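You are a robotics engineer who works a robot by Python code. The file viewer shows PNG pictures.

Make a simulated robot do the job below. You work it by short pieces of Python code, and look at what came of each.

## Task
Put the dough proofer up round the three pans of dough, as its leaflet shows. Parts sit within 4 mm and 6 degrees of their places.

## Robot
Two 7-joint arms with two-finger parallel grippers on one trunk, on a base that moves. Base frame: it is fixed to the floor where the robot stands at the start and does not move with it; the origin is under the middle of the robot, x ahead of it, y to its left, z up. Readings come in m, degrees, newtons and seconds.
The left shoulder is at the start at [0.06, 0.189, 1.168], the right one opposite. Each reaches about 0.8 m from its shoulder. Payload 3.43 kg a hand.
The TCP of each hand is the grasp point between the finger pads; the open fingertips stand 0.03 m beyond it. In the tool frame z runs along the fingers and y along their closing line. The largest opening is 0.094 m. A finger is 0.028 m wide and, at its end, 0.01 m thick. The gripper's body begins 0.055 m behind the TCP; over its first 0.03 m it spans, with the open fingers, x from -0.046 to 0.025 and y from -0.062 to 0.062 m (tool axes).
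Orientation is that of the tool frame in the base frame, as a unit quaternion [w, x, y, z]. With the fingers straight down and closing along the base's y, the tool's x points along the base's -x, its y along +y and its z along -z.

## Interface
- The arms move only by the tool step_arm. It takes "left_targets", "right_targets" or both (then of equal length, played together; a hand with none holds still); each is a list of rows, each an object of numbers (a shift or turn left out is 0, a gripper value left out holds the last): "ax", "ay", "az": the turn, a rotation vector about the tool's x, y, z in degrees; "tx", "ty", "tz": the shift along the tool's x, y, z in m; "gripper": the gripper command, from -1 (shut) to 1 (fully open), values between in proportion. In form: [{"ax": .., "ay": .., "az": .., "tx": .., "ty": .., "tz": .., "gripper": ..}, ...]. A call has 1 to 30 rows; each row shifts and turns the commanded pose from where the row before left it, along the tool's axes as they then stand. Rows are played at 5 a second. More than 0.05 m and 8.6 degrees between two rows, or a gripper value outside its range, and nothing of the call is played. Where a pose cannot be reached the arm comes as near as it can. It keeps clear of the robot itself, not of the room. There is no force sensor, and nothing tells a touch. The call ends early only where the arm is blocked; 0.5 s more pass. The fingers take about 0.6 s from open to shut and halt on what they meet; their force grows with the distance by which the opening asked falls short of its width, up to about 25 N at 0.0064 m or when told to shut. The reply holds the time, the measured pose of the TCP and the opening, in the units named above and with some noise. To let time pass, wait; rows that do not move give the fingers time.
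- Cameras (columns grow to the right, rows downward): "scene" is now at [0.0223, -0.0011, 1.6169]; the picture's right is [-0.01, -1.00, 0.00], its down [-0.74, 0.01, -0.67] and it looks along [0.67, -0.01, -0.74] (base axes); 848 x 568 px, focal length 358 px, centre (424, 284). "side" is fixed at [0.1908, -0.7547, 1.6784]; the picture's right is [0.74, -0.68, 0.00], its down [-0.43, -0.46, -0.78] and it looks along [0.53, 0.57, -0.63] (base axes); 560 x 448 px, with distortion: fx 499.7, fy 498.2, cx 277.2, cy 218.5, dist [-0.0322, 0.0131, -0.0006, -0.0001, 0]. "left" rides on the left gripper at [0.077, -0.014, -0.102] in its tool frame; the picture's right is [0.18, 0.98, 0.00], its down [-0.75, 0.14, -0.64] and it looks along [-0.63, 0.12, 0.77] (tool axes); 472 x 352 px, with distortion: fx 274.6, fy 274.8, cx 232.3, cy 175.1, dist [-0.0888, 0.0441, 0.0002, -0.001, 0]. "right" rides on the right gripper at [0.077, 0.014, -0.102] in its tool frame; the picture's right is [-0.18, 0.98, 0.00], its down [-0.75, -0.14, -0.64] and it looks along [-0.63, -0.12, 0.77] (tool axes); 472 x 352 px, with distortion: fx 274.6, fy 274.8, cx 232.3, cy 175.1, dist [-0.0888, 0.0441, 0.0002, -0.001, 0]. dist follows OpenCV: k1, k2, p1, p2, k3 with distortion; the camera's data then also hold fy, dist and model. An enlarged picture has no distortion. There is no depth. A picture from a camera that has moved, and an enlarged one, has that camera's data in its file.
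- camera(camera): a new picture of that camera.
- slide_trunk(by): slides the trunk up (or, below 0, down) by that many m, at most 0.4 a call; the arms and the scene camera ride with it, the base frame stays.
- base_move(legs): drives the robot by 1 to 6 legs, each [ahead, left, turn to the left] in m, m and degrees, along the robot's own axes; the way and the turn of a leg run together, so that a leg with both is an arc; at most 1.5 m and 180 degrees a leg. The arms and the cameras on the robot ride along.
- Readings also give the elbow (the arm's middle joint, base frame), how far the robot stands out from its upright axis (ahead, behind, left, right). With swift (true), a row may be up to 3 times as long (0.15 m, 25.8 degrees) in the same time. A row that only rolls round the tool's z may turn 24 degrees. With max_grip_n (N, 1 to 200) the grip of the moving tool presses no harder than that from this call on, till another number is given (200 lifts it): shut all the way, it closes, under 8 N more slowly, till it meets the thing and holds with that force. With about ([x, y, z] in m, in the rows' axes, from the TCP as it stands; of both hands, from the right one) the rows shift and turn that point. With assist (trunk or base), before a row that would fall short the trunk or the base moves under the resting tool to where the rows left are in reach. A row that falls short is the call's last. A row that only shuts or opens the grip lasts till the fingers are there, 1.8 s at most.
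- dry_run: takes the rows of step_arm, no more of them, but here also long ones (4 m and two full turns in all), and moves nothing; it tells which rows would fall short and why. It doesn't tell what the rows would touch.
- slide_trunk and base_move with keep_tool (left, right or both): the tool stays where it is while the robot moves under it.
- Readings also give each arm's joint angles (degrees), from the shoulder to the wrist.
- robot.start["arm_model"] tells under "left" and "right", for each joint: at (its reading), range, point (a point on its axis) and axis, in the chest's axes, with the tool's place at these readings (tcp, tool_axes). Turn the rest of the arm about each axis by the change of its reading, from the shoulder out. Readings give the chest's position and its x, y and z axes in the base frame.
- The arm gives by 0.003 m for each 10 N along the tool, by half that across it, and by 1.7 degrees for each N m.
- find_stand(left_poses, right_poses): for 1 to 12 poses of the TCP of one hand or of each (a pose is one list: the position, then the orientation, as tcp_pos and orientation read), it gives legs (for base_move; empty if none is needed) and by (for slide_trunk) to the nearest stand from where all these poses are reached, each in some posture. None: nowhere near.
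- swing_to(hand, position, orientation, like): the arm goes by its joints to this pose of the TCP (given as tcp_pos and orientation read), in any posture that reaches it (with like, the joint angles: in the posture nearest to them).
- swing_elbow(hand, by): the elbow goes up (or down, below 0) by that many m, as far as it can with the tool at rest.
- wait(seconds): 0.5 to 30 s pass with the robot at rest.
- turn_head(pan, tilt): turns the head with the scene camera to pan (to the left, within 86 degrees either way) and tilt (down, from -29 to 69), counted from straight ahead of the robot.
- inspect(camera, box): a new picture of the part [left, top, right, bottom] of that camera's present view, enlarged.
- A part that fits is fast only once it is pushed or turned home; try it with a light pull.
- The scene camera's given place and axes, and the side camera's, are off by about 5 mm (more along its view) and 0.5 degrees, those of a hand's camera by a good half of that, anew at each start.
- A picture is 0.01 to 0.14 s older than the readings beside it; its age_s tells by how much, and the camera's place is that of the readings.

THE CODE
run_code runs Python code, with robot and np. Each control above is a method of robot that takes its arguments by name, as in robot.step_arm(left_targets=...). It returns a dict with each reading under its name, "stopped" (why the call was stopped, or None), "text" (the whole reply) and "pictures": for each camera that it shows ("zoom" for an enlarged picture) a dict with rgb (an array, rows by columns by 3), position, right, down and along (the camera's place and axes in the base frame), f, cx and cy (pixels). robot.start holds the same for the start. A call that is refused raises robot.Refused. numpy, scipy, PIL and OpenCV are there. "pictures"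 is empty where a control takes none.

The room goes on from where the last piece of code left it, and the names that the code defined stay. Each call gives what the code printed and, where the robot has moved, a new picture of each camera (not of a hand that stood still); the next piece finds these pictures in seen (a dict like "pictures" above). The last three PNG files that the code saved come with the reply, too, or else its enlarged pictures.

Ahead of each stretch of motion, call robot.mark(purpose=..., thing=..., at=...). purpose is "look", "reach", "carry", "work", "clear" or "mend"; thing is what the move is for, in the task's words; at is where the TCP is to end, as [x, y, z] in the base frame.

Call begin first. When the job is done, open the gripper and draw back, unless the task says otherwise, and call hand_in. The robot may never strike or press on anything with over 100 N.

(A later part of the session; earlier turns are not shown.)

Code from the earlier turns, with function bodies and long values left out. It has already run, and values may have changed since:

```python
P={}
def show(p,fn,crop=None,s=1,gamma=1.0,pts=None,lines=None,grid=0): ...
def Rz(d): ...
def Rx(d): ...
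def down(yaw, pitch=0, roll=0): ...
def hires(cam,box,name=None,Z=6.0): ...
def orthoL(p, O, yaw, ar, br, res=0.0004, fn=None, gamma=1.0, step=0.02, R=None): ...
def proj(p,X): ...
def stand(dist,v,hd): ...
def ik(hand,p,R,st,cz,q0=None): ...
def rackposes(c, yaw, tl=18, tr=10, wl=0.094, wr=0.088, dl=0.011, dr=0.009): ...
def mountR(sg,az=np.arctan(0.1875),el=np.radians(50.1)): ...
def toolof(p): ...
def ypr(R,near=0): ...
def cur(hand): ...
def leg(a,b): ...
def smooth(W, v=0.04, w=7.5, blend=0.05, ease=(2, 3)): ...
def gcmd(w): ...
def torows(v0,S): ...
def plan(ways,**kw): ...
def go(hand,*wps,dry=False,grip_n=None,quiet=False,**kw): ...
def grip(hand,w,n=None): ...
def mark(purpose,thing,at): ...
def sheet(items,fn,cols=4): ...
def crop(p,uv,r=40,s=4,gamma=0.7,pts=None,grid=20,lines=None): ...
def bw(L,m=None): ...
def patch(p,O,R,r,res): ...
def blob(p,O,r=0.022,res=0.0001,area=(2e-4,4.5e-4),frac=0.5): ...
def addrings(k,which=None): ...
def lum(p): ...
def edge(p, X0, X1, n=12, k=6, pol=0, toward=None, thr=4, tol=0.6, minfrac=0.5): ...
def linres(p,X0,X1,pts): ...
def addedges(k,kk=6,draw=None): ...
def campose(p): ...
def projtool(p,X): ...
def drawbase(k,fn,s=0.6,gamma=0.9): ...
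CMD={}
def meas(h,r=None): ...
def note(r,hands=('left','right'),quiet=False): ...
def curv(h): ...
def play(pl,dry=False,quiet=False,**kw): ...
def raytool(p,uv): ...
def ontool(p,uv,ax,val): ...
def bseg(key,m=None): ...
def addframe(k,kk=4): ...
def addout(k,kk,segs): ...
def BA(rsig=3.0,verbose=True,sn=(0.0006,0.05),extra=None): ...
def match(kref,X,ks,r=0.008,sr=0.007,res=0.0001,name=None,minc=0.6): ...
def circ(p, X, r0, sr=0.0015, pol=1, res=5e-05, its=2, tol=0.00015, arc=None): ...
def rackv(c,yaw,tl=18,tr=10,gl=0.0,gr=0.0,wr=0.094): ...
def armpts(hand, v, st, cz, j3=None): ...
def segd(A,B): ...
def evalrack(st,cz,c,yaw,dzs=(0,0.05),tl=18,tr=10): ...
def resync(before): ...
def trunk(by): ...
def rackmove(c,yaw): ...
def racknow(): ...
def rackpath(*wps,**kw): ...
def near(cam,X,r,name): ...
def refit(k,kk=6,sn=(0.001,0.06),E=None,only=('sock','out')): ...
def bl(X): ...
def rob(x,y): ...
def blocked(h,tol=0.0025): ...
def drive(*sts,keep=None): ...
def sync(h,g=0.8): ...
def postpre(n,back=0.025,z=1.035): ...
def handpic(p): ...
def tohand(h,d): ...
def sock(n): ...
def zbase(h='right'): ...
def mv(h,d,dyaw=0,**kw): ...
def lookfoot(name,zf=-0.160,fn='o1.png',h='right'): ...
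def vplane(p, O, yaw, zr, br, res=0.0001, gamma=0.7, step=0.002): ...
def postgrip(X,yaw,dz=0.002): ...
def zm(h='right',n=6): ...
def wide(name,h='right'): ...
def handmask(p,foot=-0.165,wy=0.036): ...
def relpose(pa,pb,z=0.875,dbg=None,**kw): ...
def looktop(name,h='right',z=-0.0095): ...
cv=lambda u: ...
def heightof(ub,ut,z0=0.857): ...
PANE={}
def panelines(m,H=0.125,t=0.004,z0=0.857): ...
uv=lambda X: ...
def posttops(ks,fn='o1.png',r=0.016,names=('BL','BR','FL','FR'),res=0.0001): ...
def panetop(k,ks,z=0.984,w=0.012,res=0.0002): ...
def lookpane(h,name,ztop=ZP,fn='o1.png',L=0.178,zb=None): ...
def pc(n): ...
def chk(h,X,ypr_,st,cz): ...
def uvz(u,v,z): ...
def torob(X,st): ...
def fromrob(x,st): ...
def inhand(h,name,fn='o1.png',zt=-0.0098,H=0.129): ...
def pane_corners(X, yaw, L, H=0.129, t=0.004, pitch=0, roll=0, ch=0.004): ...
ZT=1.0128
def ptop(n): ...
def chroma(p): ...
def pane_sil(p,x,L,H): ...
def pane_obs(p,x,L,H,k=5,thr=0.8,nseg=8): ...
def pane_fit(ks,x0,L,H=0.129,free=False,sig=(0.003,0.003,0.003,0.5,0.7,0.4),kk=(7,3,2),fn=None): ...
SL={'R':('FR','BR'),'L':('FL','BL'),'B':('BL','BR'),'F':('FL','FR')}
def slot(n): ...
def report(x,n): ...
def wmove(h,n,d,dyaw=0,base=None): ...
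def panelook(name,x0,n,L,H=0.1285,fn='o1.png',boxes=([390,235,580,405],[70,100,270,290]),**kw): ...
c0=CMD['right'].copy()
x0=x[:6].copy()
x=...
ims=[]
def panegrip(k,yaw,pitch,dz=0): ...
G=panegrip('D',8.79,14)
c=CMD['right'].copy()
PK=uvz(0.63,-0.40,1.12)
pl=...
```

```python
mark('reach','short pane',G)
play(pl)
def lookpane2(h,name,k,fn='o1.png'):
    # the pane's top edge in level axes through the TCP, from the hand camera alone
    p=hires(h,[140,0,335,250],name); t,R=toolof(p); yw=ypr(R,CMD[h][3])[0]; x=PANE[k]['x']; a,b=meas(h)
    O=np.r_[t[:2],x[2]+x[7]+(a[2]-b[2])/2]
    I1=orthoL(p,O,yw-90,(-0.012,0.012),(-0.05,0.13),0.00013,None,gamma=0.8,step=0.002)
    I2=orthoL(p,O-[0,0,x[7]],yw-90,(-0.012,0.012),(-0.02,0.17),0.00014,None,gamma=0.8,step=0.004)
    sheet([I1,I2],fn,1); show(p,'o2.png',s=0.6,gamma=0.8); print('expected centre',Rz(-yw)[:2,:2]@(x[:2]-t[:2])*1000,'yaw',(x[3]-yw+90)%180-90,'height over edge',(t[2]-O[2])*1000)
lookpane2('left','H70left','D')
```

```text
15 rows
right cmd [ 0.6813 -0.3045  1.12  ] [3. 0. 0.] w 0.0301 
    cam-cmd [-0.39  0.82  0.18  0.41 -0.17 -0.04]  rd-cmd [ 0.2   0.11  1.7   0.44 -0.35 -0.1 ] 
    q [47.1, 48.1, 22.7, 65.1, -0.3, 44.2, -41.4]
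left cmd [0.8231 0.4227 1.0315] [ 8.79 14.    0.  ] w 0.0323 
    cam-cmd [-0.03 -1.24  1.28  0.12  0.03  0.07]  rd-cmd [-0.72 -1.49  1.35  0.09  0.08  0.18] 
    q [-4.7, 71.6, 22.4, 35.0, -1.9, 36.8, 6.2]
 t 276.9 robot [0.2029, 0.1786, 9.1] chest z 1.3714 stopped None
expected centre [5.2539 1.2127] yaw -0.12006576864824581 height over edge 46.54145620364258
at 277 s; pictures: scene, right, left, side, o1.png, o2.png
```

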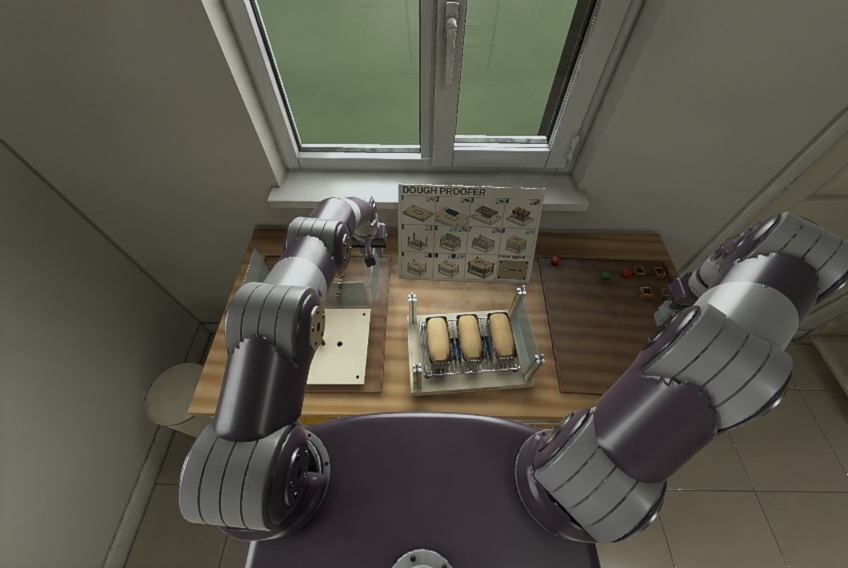

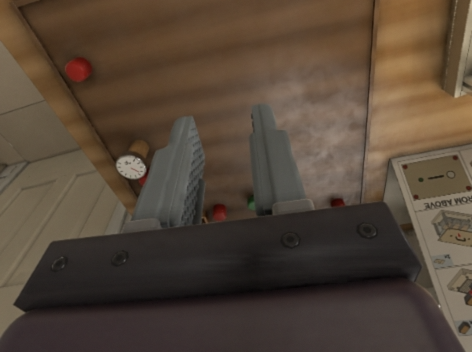

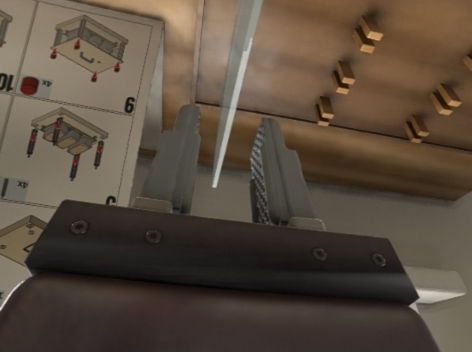

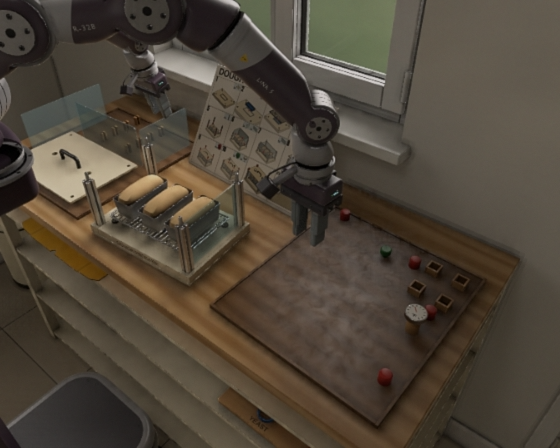

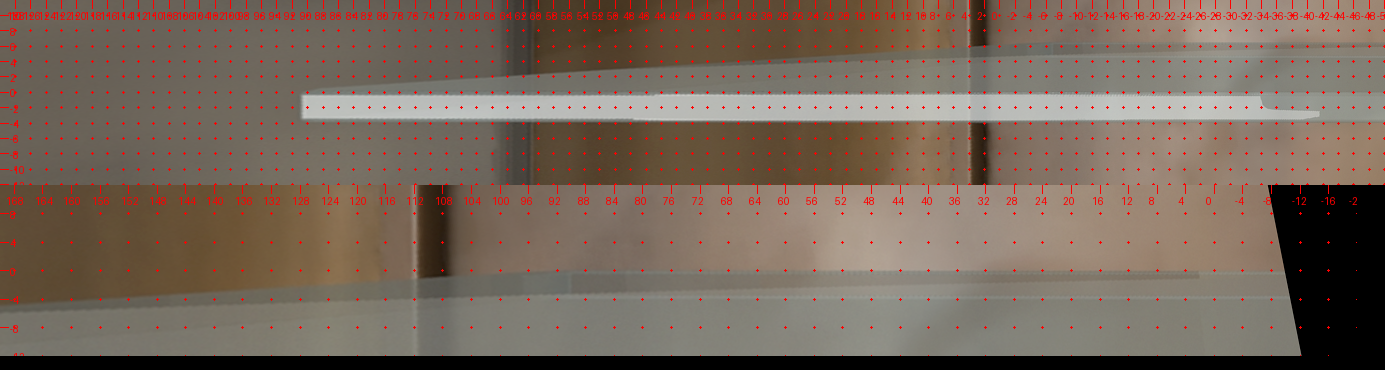

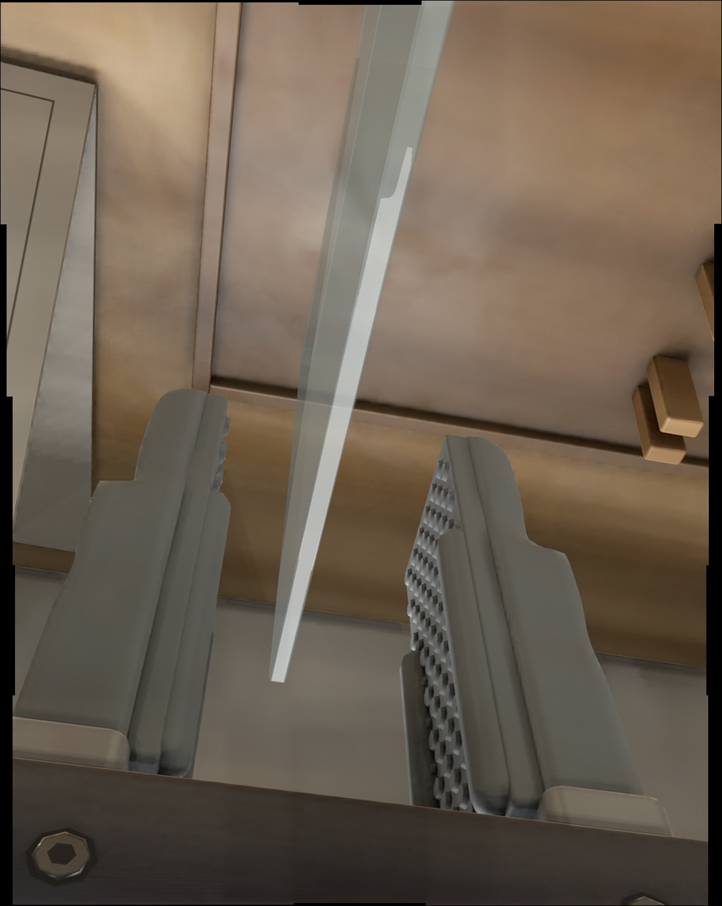

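```python
go('left',mv('left',(0.6,1.8,-15),-0.05),mv('left',(0.6,1.8,-35),-0.05),v=0.012,blend=0.004)
lookpane2('left','H71left','D')
```

```text
6 rows
left cmd [0.8234 0.4246 0.9965] [ 8.74 14.    0.  ] w 0.0323 
    cam-cmd [ 0.72 -1.03 -0.06  0.2   0.01  0.03]  rd-cmd [ 0.96 -1.96 -0.65  0.14  0.08  0.18] 
    q [-4.5, 80.4, 18.5, 29.9, -1.8, 37.1, 5.9]
 t 278.4 robot [0.2029, 0.1786, 9.1] chest z 1.3714 stopped None
expected centre [ 3.8768 -0.6779] yaw -0.14927345296327132 height over edge 9.868239085203289
at 278 s; pictures: scene, left, side, o1.png, o2.png
```

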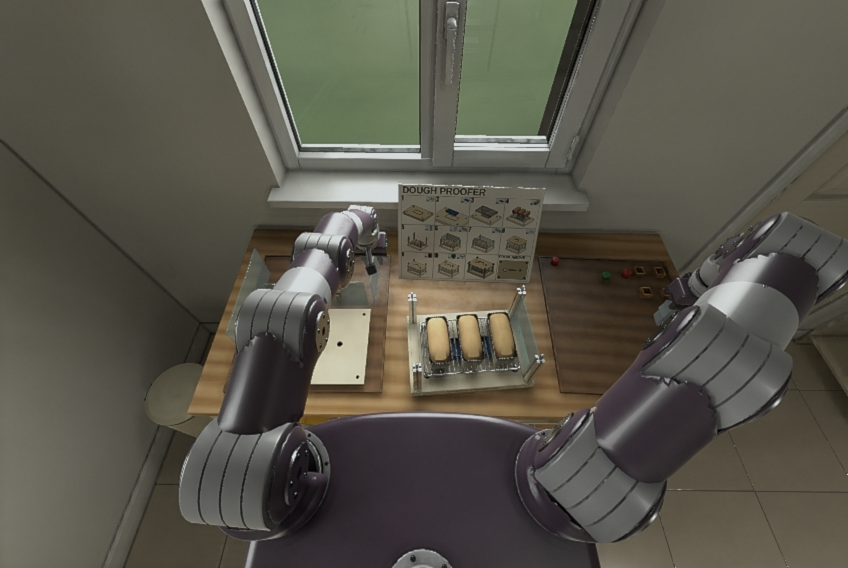

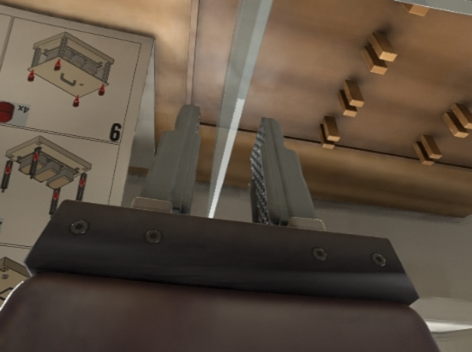

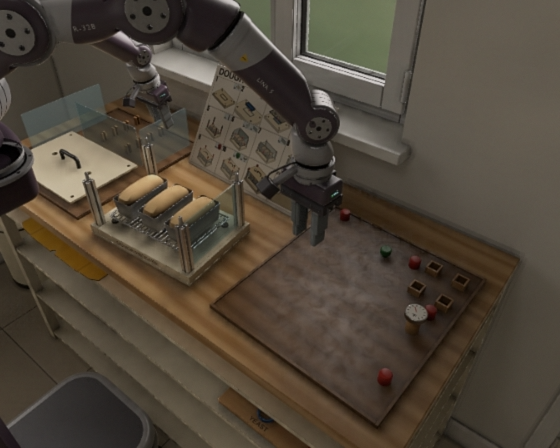

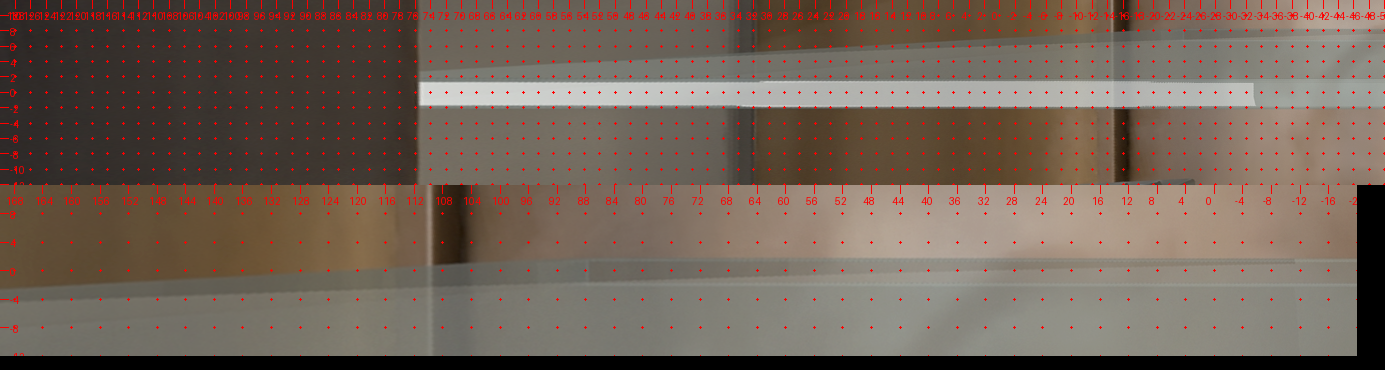

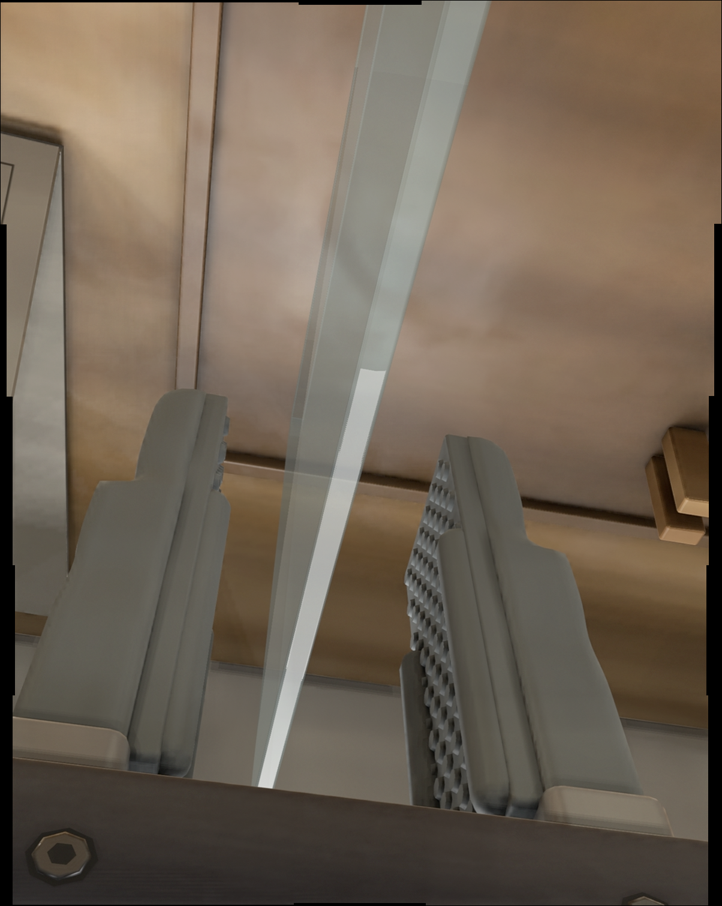

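```python
grip('left',0,n=25)
c=CMD['left'].copy(); sc,sy,_=slot('L'); T=sc-Rz(sy)@np.array([0.0035,-0.001,0])
W=T+Rz(sy)@np.array([0.02,0.05,0])
pl=plan({'left':[(c[0],c[1],1.11),(c[0]-0.05,c[1]-0.025,1.16),(W[0],W[1],1.192,sy-0.1),(T[0],T[1],1.192,sy-0.1),(T[0],T[1],1.183)]},v=0.028,blend=0.014)
print(pl['left'][1].round(3)); r=play(pl,dry=True); assert 'every row' in r['text']
mark('carry','short pane',(T[0],T[1],1.022))
play(pl)
a,b=meas('left'); Tm=(a+b)/2; x0=np.r_[Tm[:3]+Rz(Tm[3])@np.array([0.0033,0,-0.1384]),Tm[3],0,0]
x,d,dy=panelook('H72',x0,'L',0.1776,H=0.1283,boxes=([370,235,560,405],[50,70,270,290]))
```

```text
left cmd [0.8234 0.4246 0.9965] [ 8.74 14.    0.  ] w 0.0031 
    cam-cmd [ 0.38 -1.22 -0.01  0.16 -0.02  0.08]  rd-cmd [ 0.56 -2.16 -0.65  0.14  0.08  0.18] 
    q [-4.5, 80.2, 18.7, 30.1, -1.9, 37.0, 6.0]
 t 279.0 robot [0.2029, 0.1786, 9.1] chest z 1.3714 stopped None
[[ 0.823  0.425  1.006  8.74  14.     0.     0.   ]
 [ 0.823  0.425  1.024  8.74  14.     0.     0.   ]
 [ 0.823  0.425  1.052  8.74  14.     0.     0.   ]
 [ 0.823  0.425  1.08   8.74  14.     0.     0.   ]
 [ 0.822  0.424  1.108  8.74  14.     0.     0.   ]
 [ 0.805  0.415  1.128  8.74  14.     0.     0.   ]
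 [ 0.787  0.406  1.147  8.74  14.     0.     0.   ]
 [ 0.766  0.396  1.161  8.961 14.     0.     0.   ]
 [ 0.741  0.383  1.166  9.616 14.     0.     0.   ]
 [ 0.717  0.371  1.171 10.282 14.     0.     0.   ]
 [ 0.692  0.358  1.176 10.947 14.     0.     0.   ]
 [ 0.668  0.346  1.181 11.612 14.     0.     0.   ]
 [ 0.643  0.333  1.185 12.278 14.     0.     0.   ]
 [ 0.619  0.321  1.19  12.941 14.     0.     0.   ]
 [ 0.606  0.297  1.192 13.22  14.     0.     0.   ]
 [ 0.603  0.277  1.192 13.22  14.     0.     0.   ]
 [ 0.601  0.263  1.19  13.22  14.     0.     0.   ]
 [ 0.601  0.262  1.183 13.22  14.     0.     0.   ]]
18 rows; dry: every row is in reach
18 rows
left cmd [0.6008 0.2623 1.183 ] [13.22 14.    0.  ] w 0.0031 
    cam-cmd [-1.09 -0.07 -0.3  -0.32 -0.07  0.27]  rd-cmd [-0.93 -0.64  0.8  -0.28 -0.1   0.16] 
    q [-30.2, 1.9, 53.7, 89.6, -19.4, 24.5, 51.2]
 t 283.0 robot [0.2029, 0.1786, 9.1] chest z 1.3667 stopped None
H72scene 10 edges; dn [-0.18 -0.09  0.43] [-0.015  0.015 -0.036] med px 0.11
H72side 6 edges; dn [-0.45  0.1  -0.11] [ 0.039  0.052 -0.064] med px 0.14
pane fit: n 47 med px 0.13 sd [0.09 0.08 0.08 0.04 0.07 0.05 0.01 0.01] L,H [177.6 128.3]
pane - slot: along -0.75, left 1.41, up 31.38 mm; yaw -0.519 pitch -0.22 roll 0.24; gap 179.8
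at 283 s; pictures: scene, left, side, o1.png
```

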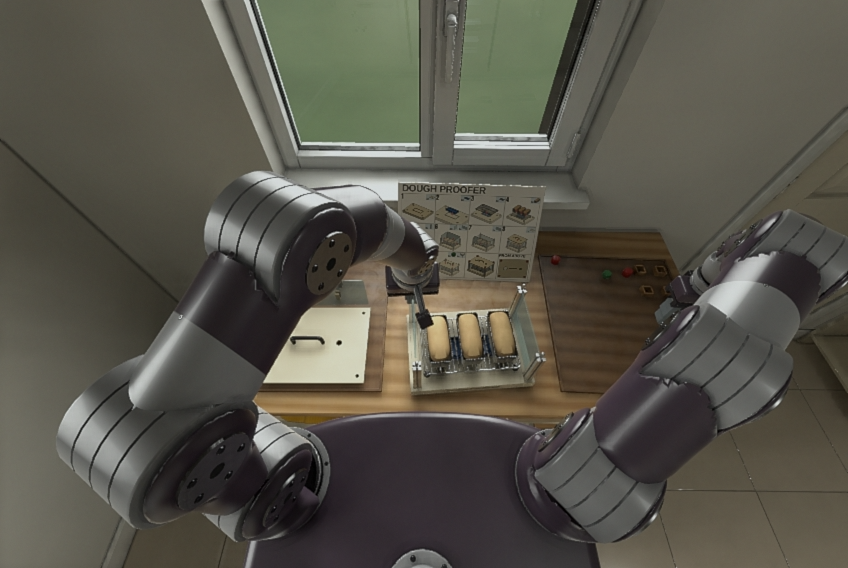

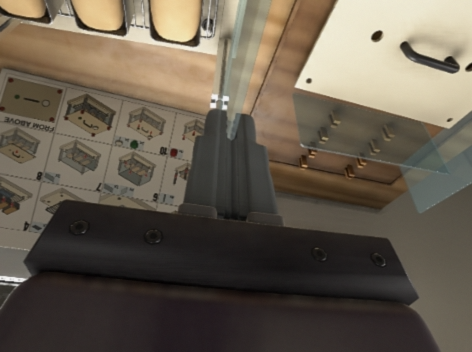

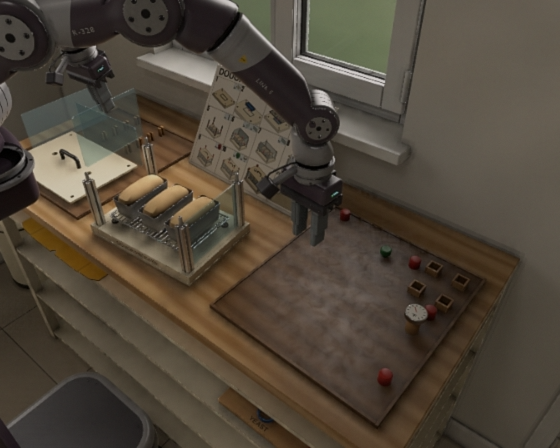

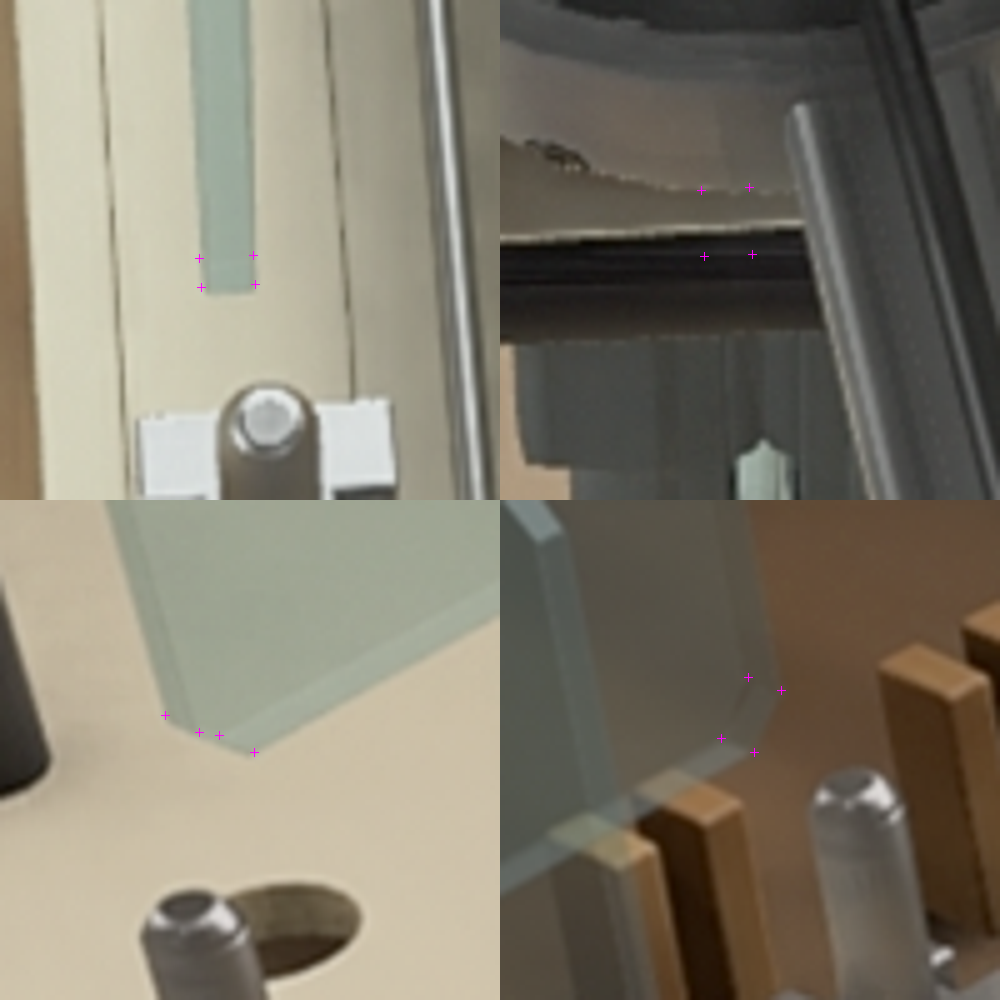

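```python
BXL=([370,235,560,405],[50,70,270,290])
c0=CMD['left'].copy()
go('left',wmove('left','L',(0.75,-1.41,-8),0.5),wmove('left','L',(0.75,-1.41,-27),0.5),v=0.008,blend=0.002)
x0=x[:6].copy(); x0[:4]+=CMD['left'][:4]-c0[:4]
x,d,dy=panelook('H73',x0,'L',0.1776,H=0.1283,boxes=BXL)
def handslot(h,name,n,end,x,fn='o2.png',r=0.016):
    X=ptop(SL[n][end]); p=near(h,[X],35,name); yw=slot(n)[1]
    sheet([orthoL(p,X+[0,0,dz],yw,(-0.03,0.016),(-r,r),0.00007,None,gamma=1,step=0.002) for dz in(0,x[2]-ZT)],fn,2)
handslot('left','H73left','L',1,x)
```

```text
6 rows
left cmd [0.6019 0.2611 1.156 ] [13.72 14.    0.  ] w 0.0031 
    cam-cmd [ 0.36 -0.97 -0.57 -0.31 -0.1   0.14]  rd-cmd [ 0.81 -0.84 -0.5  -0.34 -0.08  0.34] 
    q [-30.4, 5.6, 56.2, 86.6, -22.3, 21.6, 54.9]
 t 284.4 robot [0.2029, 0.1786, 9.1] chest z 1.3667 stopped None
H73scene 10 edges; dn [-0.1  -0.05  0.39] [-0.011  0.018 -0.04 ] med px 0.09
H73side 6 edges; dn [-0.46  0.1  -0.12] [ 0.039  0.053 -0.066] med px 0.13
pane fit: n 45 med px 0.12 sd [0.09 0.07 0.08 0.04 0.07 0.05 0.01 0.01] L,H [177.6 128.3]
pane - slot: along 1.13, left -1.43, up 4.40 mm; yaw -0.031 pitch -0.28 roll 0.23; gap 179.8
at 284 s; pictures: scene, left, side, o1.png, o2.png
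```

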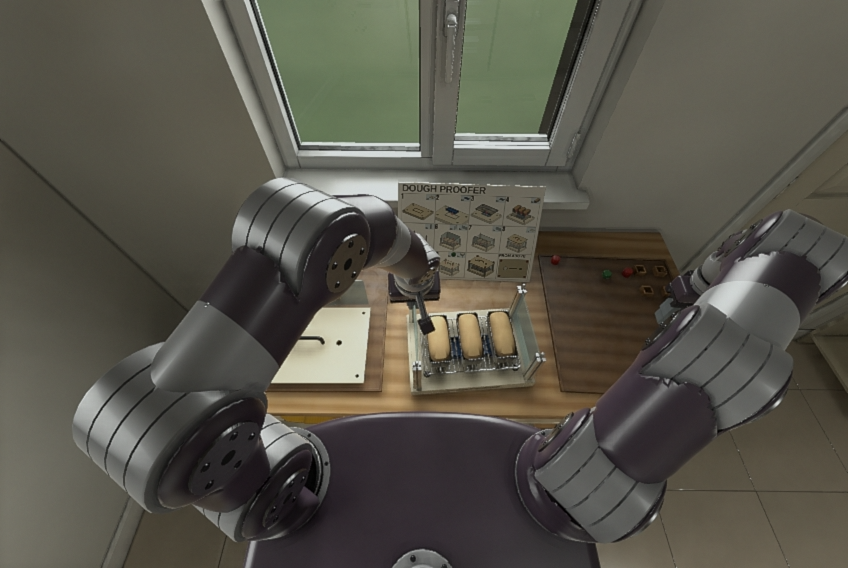

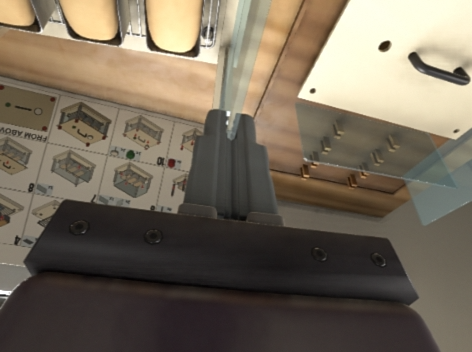

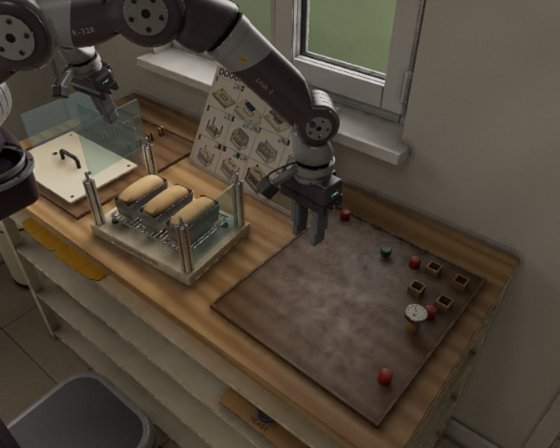

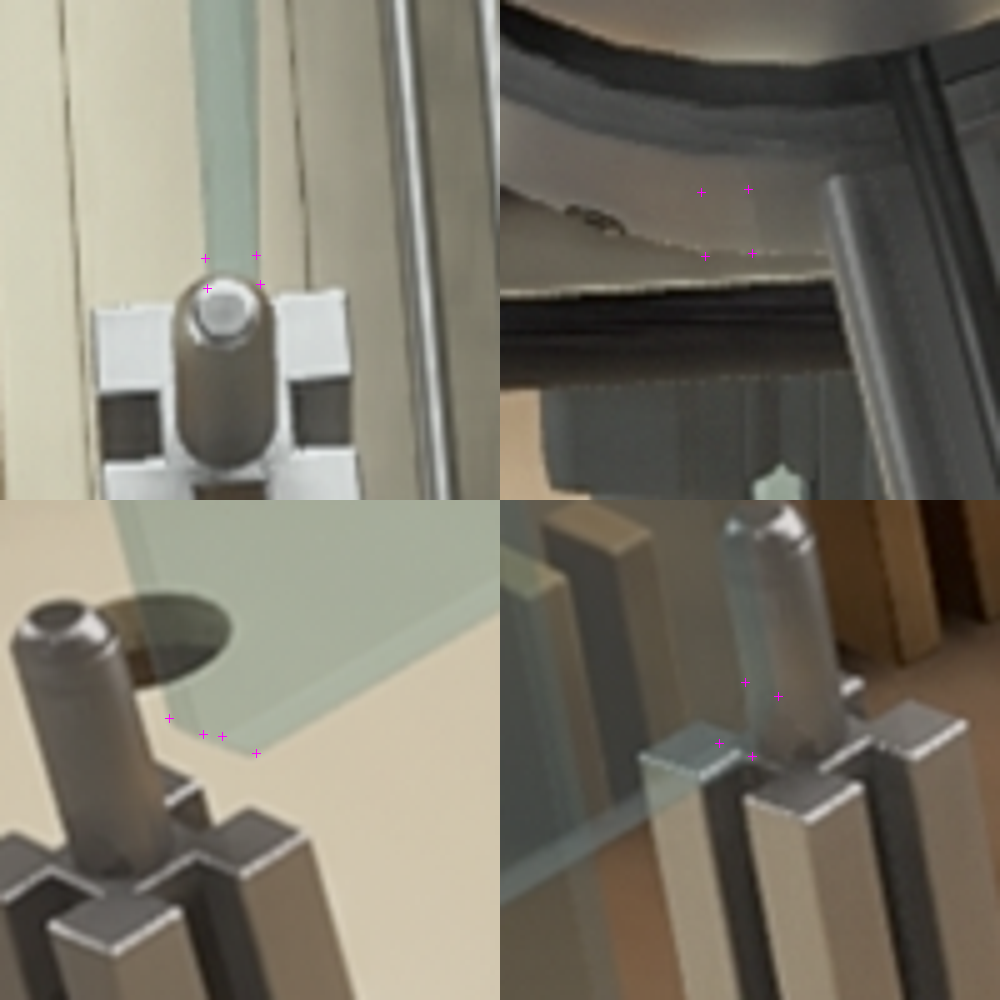

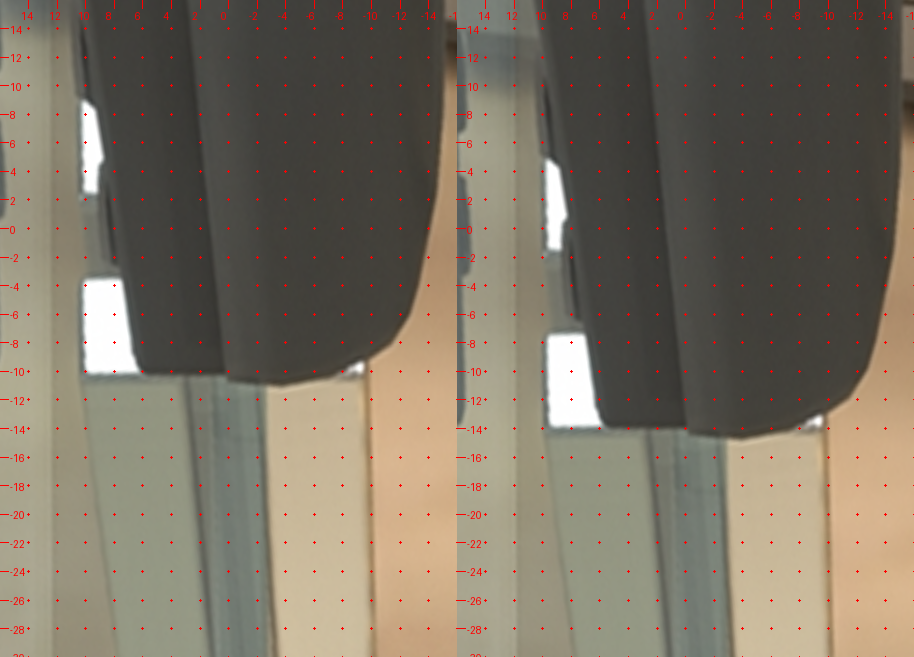

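```python
def pmove(h,n,x,*steps,**kw):
    c0=CMD[h].copy(); go(h,*[wmove(h,n,s[:3],s[3] if len(s)>3 else 0) for s in steps],**kw)
    x0=x[:6].copy(); x0[:4]+=CMD[h][:4]-c0[:4]; return x0
x0=pmove('left','L',x,(-1.0,1.25,-2.3,0),v=0.002,ease=(0,0))
x,d,dy=panelook('H74',x0,'L',0.1776,H=0.1283,boxes=BXL)
if abs(d[1])+abs(np.radians(dy))*87<0.6 and abs(d[0])<1.2:
    x0=pmove('left','L',x,(-d[0]*0.7,-d[1]*0.7,-d[2]-6,0),v=0.003,ease=(0,0))
    x,d,dy=panelook('H75',x0,'L',0.1776,H=0.1283,boxes=BXL)
```

```text
2 rows
left cmd [0.6006 0.2621 1.1537] [13.72 14.    0.  ] w 0.0031 
    cam-cmd [ 0.57 -1.21 -0.07 -0.53 -0.05  0.26]  rd-cmd [-1.12 -1.73 -0.6  -0.46  0.03  0.34] 
    q [-30.3, 5.5, 56.7, 86.8, -22.7, 21.2, 55.3]
 t 285.0 robot [0.2029, 0.1786, 9.1] chest z 1.3667 stopped None
H74scene 9 edges; dn [-0.06 -0.13  0.22] [-0.008  0.02  -0.03 ] med px 0.09
H74side 6 edges; dn [-0.46  0.1  -0.12] [ 0.039  0.053 -0.065] med px 0.14
pane fit: n 46 med px 0.09 sd [0.09 0.07 0.08 0.04 0.06 0.04 0.01 0.01] L,H [177.6 128.3]
pane - slot: along 0.21, left -0.16, up 2.38 mm; yaw -0.076 pitch -0.23 roll 0.24; gap 179.8
3 rows
left cmd [0.6005 0.2622 1.1453] [13.72 14.    0.  ] w 0.0031 
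    cam-cmd [ 0.6  -1.99  0.25 -0.49 -0.14  0.23]  rd-cmd [-0.15 -0.31 -0.22 -0.34 -0.08  0.34] 
    q [-30.3, 6.3, 57.7, 85.9, -23.8, 20.2, 56.6]
 t 285.9 robot [0.2029, 0.1786, 9.1] chest z 1.3667 stopped None
H75scene 11 edges; dn [-0.01  0.08  0.33] [-0.021  0.023 -0.029] med px 0.15
H75side 6 edges; dn [-0.46  0.09 -0.12] [ 0.039  0.053 -0.065] med px 0.13
pane fit: n 44 med px 0.1 sd [0.1  0.08 0.09 0.05 0.07 0.05 0.01 0.01] L,H [177.6 128.3]
pane - slot: along -0.39, left -0.15, up -6.47 mm; yaw -0.034 pitch -0.25 roll 0.23; gap 179.8
at 286 s; pictures: scene, left, side, o1.png
```

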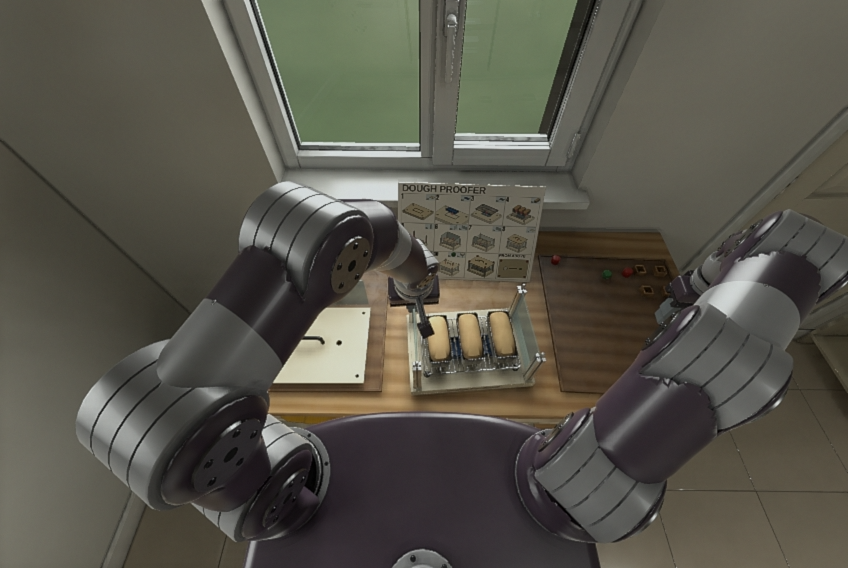

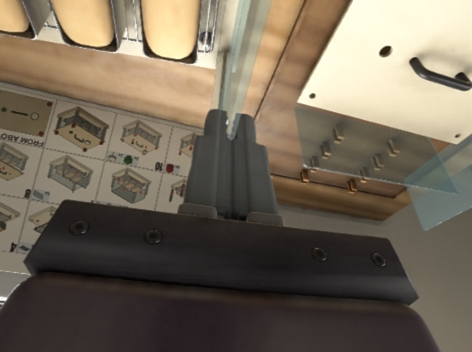

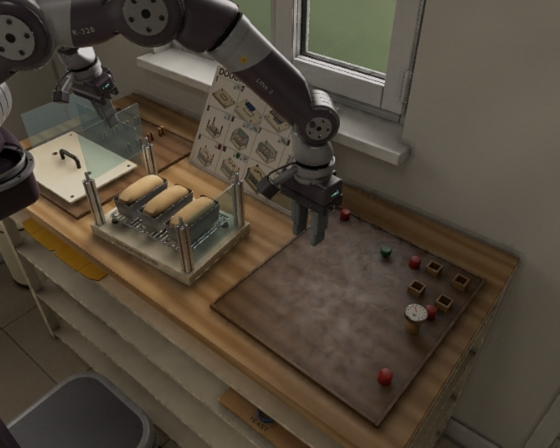

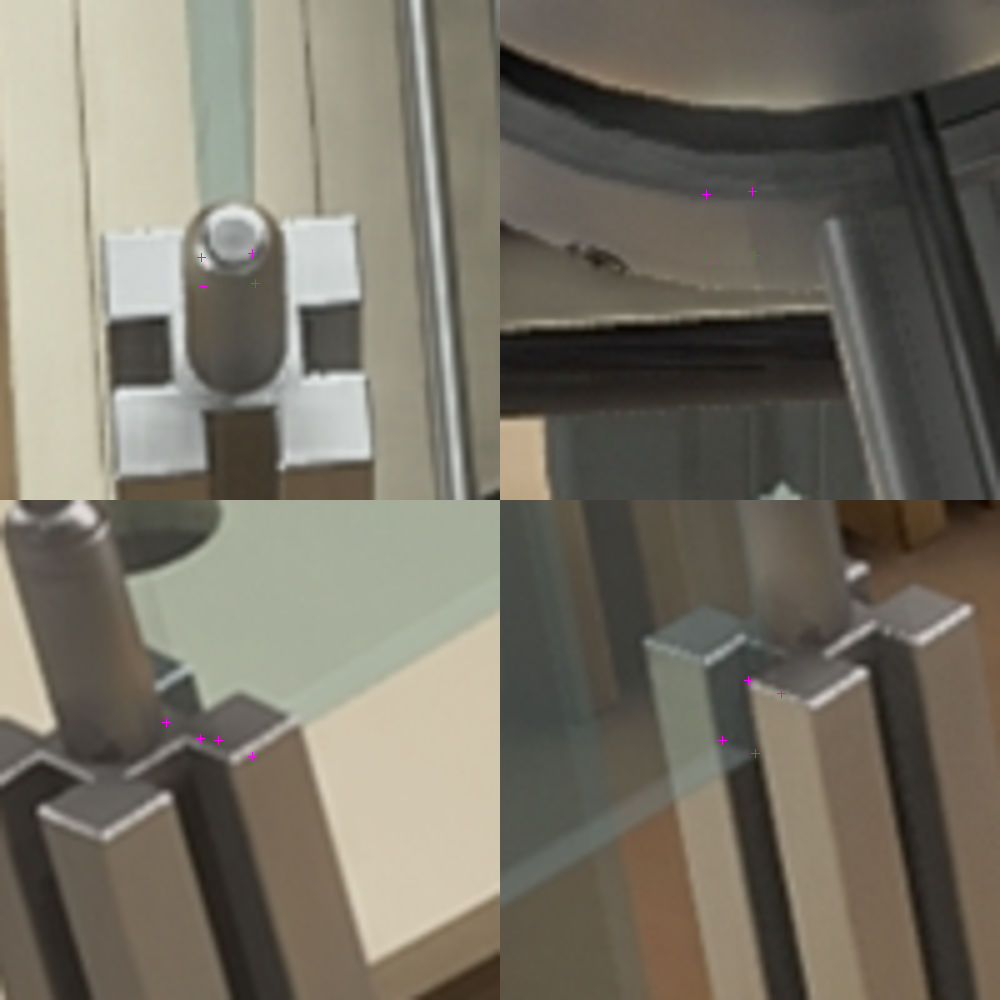

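```python
r=go('left',wmove('left','L',(0,0.4,-124.3)),v=0.008,ease=(1,2),dry=True); assert 'every row' in r['text']
x0=pmove('left','L',x,(0,0.4,-124.3,0),v=0.008,ease=(1,2)); x0[2]=0.883
x,d,dy=panelook('H76',x0,'L',0.1776,H=0.1283,boxes=BXL)
```

```text
18 rows; dry: every row is in reach
18 rows
left cmd [0.6004 0.2626 1.021 ] [13.72 14.    0.  ] w 0.0033 
    cam-cmd [ 0.09 -3.28  2.49 -0.33 -0.1   0.13]  rd-cmd [ 1.34 -2.79  1.48 -0.34  0.03  0.32] 
    q [-30.4, 21.2, 74.9, 62.9, -40.3, 12.5, 73.8]
 t 289.7 robot [0.2029, 0.1786, 9.1] chest z 1.3668 stopped None
H76scene 9 edges; dn [-0.12  0.04  0.28] [-0.012  0.016 -0.04 ] med px 0.12
H76side 6 edges; dn [-0.5   0.08 -0.14] [ 0.042  0.055 -0.07 ] med px 0.11
pane fit: n 23 med px 0.03 sd [0.17 0.1  0.12 0.1  0.1  0.06 0.01 0.01] L,H [177.6 128.3]
pane - slot: along -2.21, left -0.12, up -128.95 mm; yaw -0.022 pitch -0.08 roll 0.29; gap 179.8
at 290 s; pictures: scene, left, side, o1.png
```

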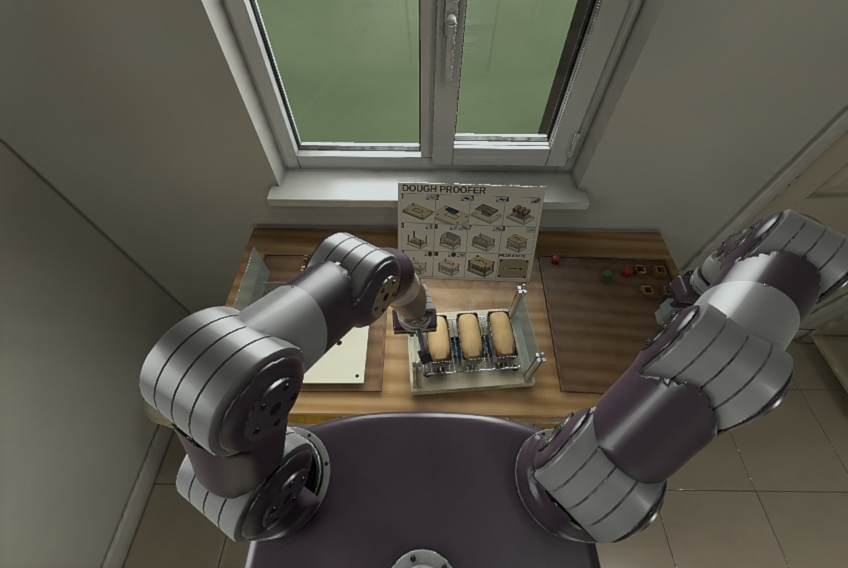

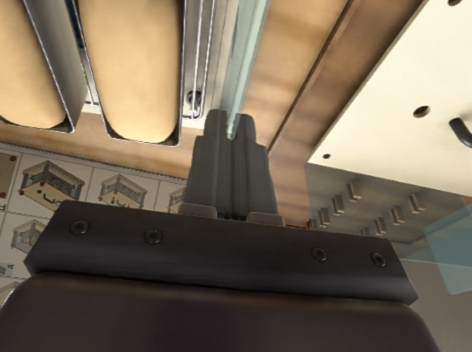

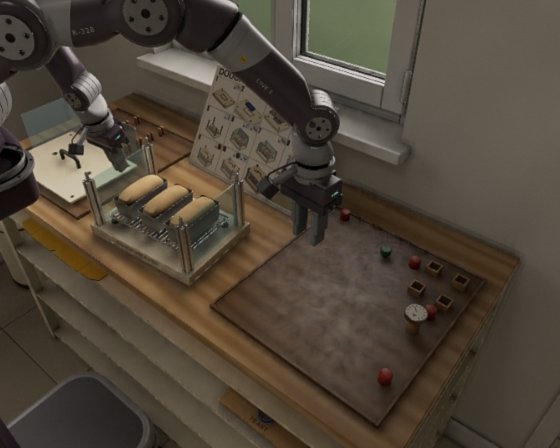

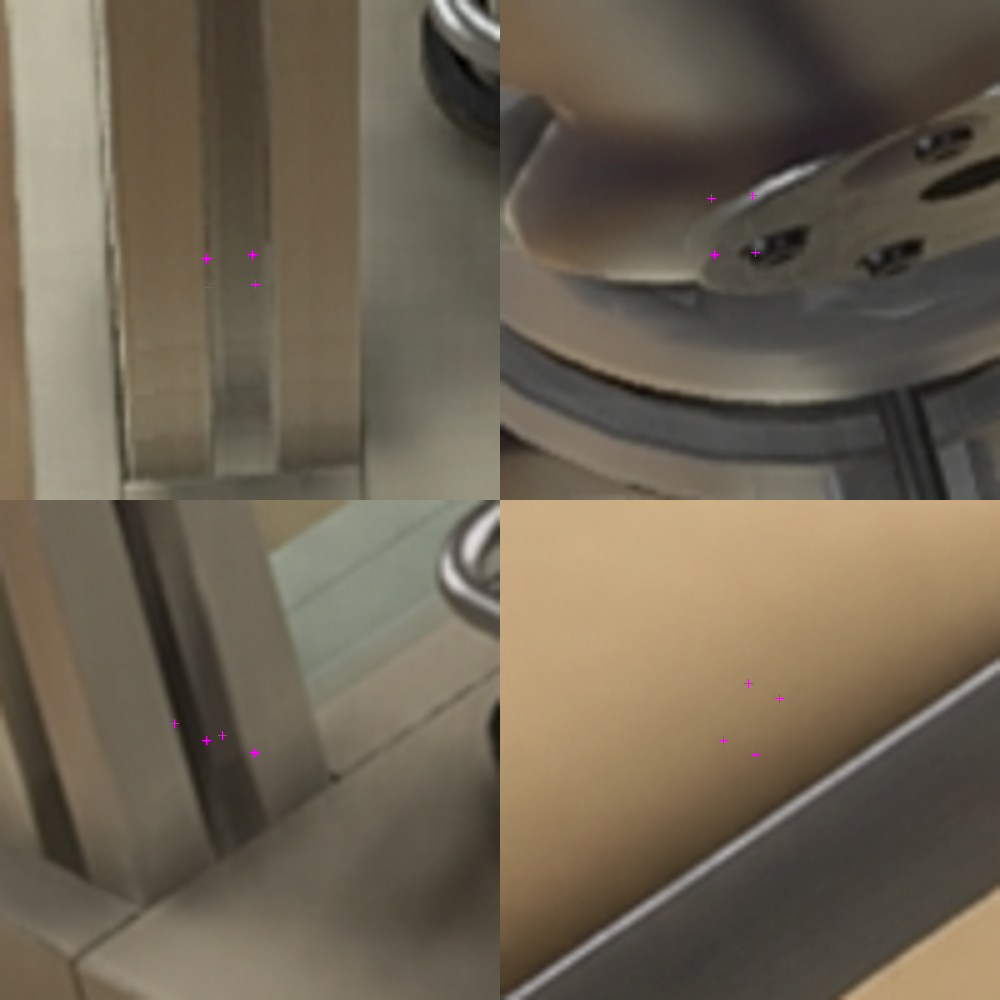

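```python
c=CMD['left'].copy(); mark('clear','short pane',(c[0],c[1],1.09))
grip('left',0.032)
PANE['A']['x'][2]=0.8578
G=panegrip('A',8.79,14); print(G)
pl=plan({'left':[(c[0],c[1]+0.002,1.088),(0.635,0.50,1.10,11),(G[0]-0.004,G[1]-0.03,1.075,8.79),(G[0],G[1],1.055,8.79),(G[0],G[1],G[2]+0.034,8.79)]},v=0.036,blend=0.013)
print(pl['left'][1].round(3)); r=play(pl,dry=True); assert 'every row' in r['text']
r=go('left',(c[0],c[1],1.1),(G[0],G[1],1.1,8.79),(G[0],G[1],G[2],8.79),dry=True); assert 'every row' in r['text']
mark('reach','long pane',G); play(pl)
lookpane2('left','H77left','A')
```

```text
left cmd [0.6004 0.2626 1.021 ] [13.72 14.    0.  ] w 0.0321 
    cam-cmd [-0.12 -1.27  0.48  0.19 -0.18  0.25]  rd-cmd [ 0.94 -2.09 -1.62  0.15 -0.2   0.17] 
    q [-30.5, 21.6, 75.1, 62.3, -40.3, 12.7, 74.3]
 t 290.3 robot [0.2029, 0.1786, 9.1] chest z 1.3667 stopped None
[0.666  0.7527 0.9973]
[[ 0.6    0.263  1.033 13.72  14.     0.     0.032]
 [ 0.6    0.264  1.056 13.72  14.     0.     0.032]
 [ 0.602  0.273  1.088 13.625 14.     0.     0.032]
 [ 0.607  0.308  1.09  13.222 14.     0.     0.032]
 [ 0.612  0.343  1.092 12.817 14.     0.     0.032]
 [ 0.617  0.378  1.094 12.413 14.     0.     0.032]
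 [ 0.622  0.413  1.096 12.009 14.     0.     0.032]
 [ 0.627  0.448  1.097 11.605 14.     0.     0.032]
 [ 0.632  0.483  1.099 11.201 14.     0.     0.032]
 [ 0.637  0.518  1.098 10.825 14.     0.     0.032]
 [ 0.641  0.553  1.094 10.479 14.     0.     0.032]
 [ 0.646  0.587  1.09  10.132 14.     0.     0.032]
 [ 0.65   0.622  1.086  9.786 14.     0.     0.032]
 [ 0.654  0.657  1.082  9.439 14.     0.     0.032]
 [ 0.658  0.692  1.078  9.093 14.     0.     0.032]
 [ 0.663  0.727  1.072  8.803 14.     0.     0.032]
 [ 0.665  0.748  1.057  8.79  14.     0.     0.032]
 [ 0.666  0.753  1.04   8.79  14.     0.     0.032]
 [ 0.666  0.753  1.031  8.79  14.     0.     0.032]]
19 rows; dry: every row is in reach
19 rows; dry: every row is in reach
19 rows
left cmd [0.666  0.7527 1.0313] [ 8.79 14.    0.  ] w 0.0321 
    cam-cmd [ 1.98 -0.87  1.41  0.08  0.07  0.05]  rd-cmd [ 0.92 -0.12  1.82  0.12  0.06 -0.06] 
    q [35.1, 68.4, 23.9, 39.1, 13.3, 37.7, -44.9]
 t 295.4 robot [0.2029, 0.1786, 9.1] chest z 1.3675 stopped None
expected centre [3.2025 1.1609] yaw -0.07699520262275428 height over edge 46.843976463224244
at 295 s; pictures: scene, left, side, o1.png, o2.png
```

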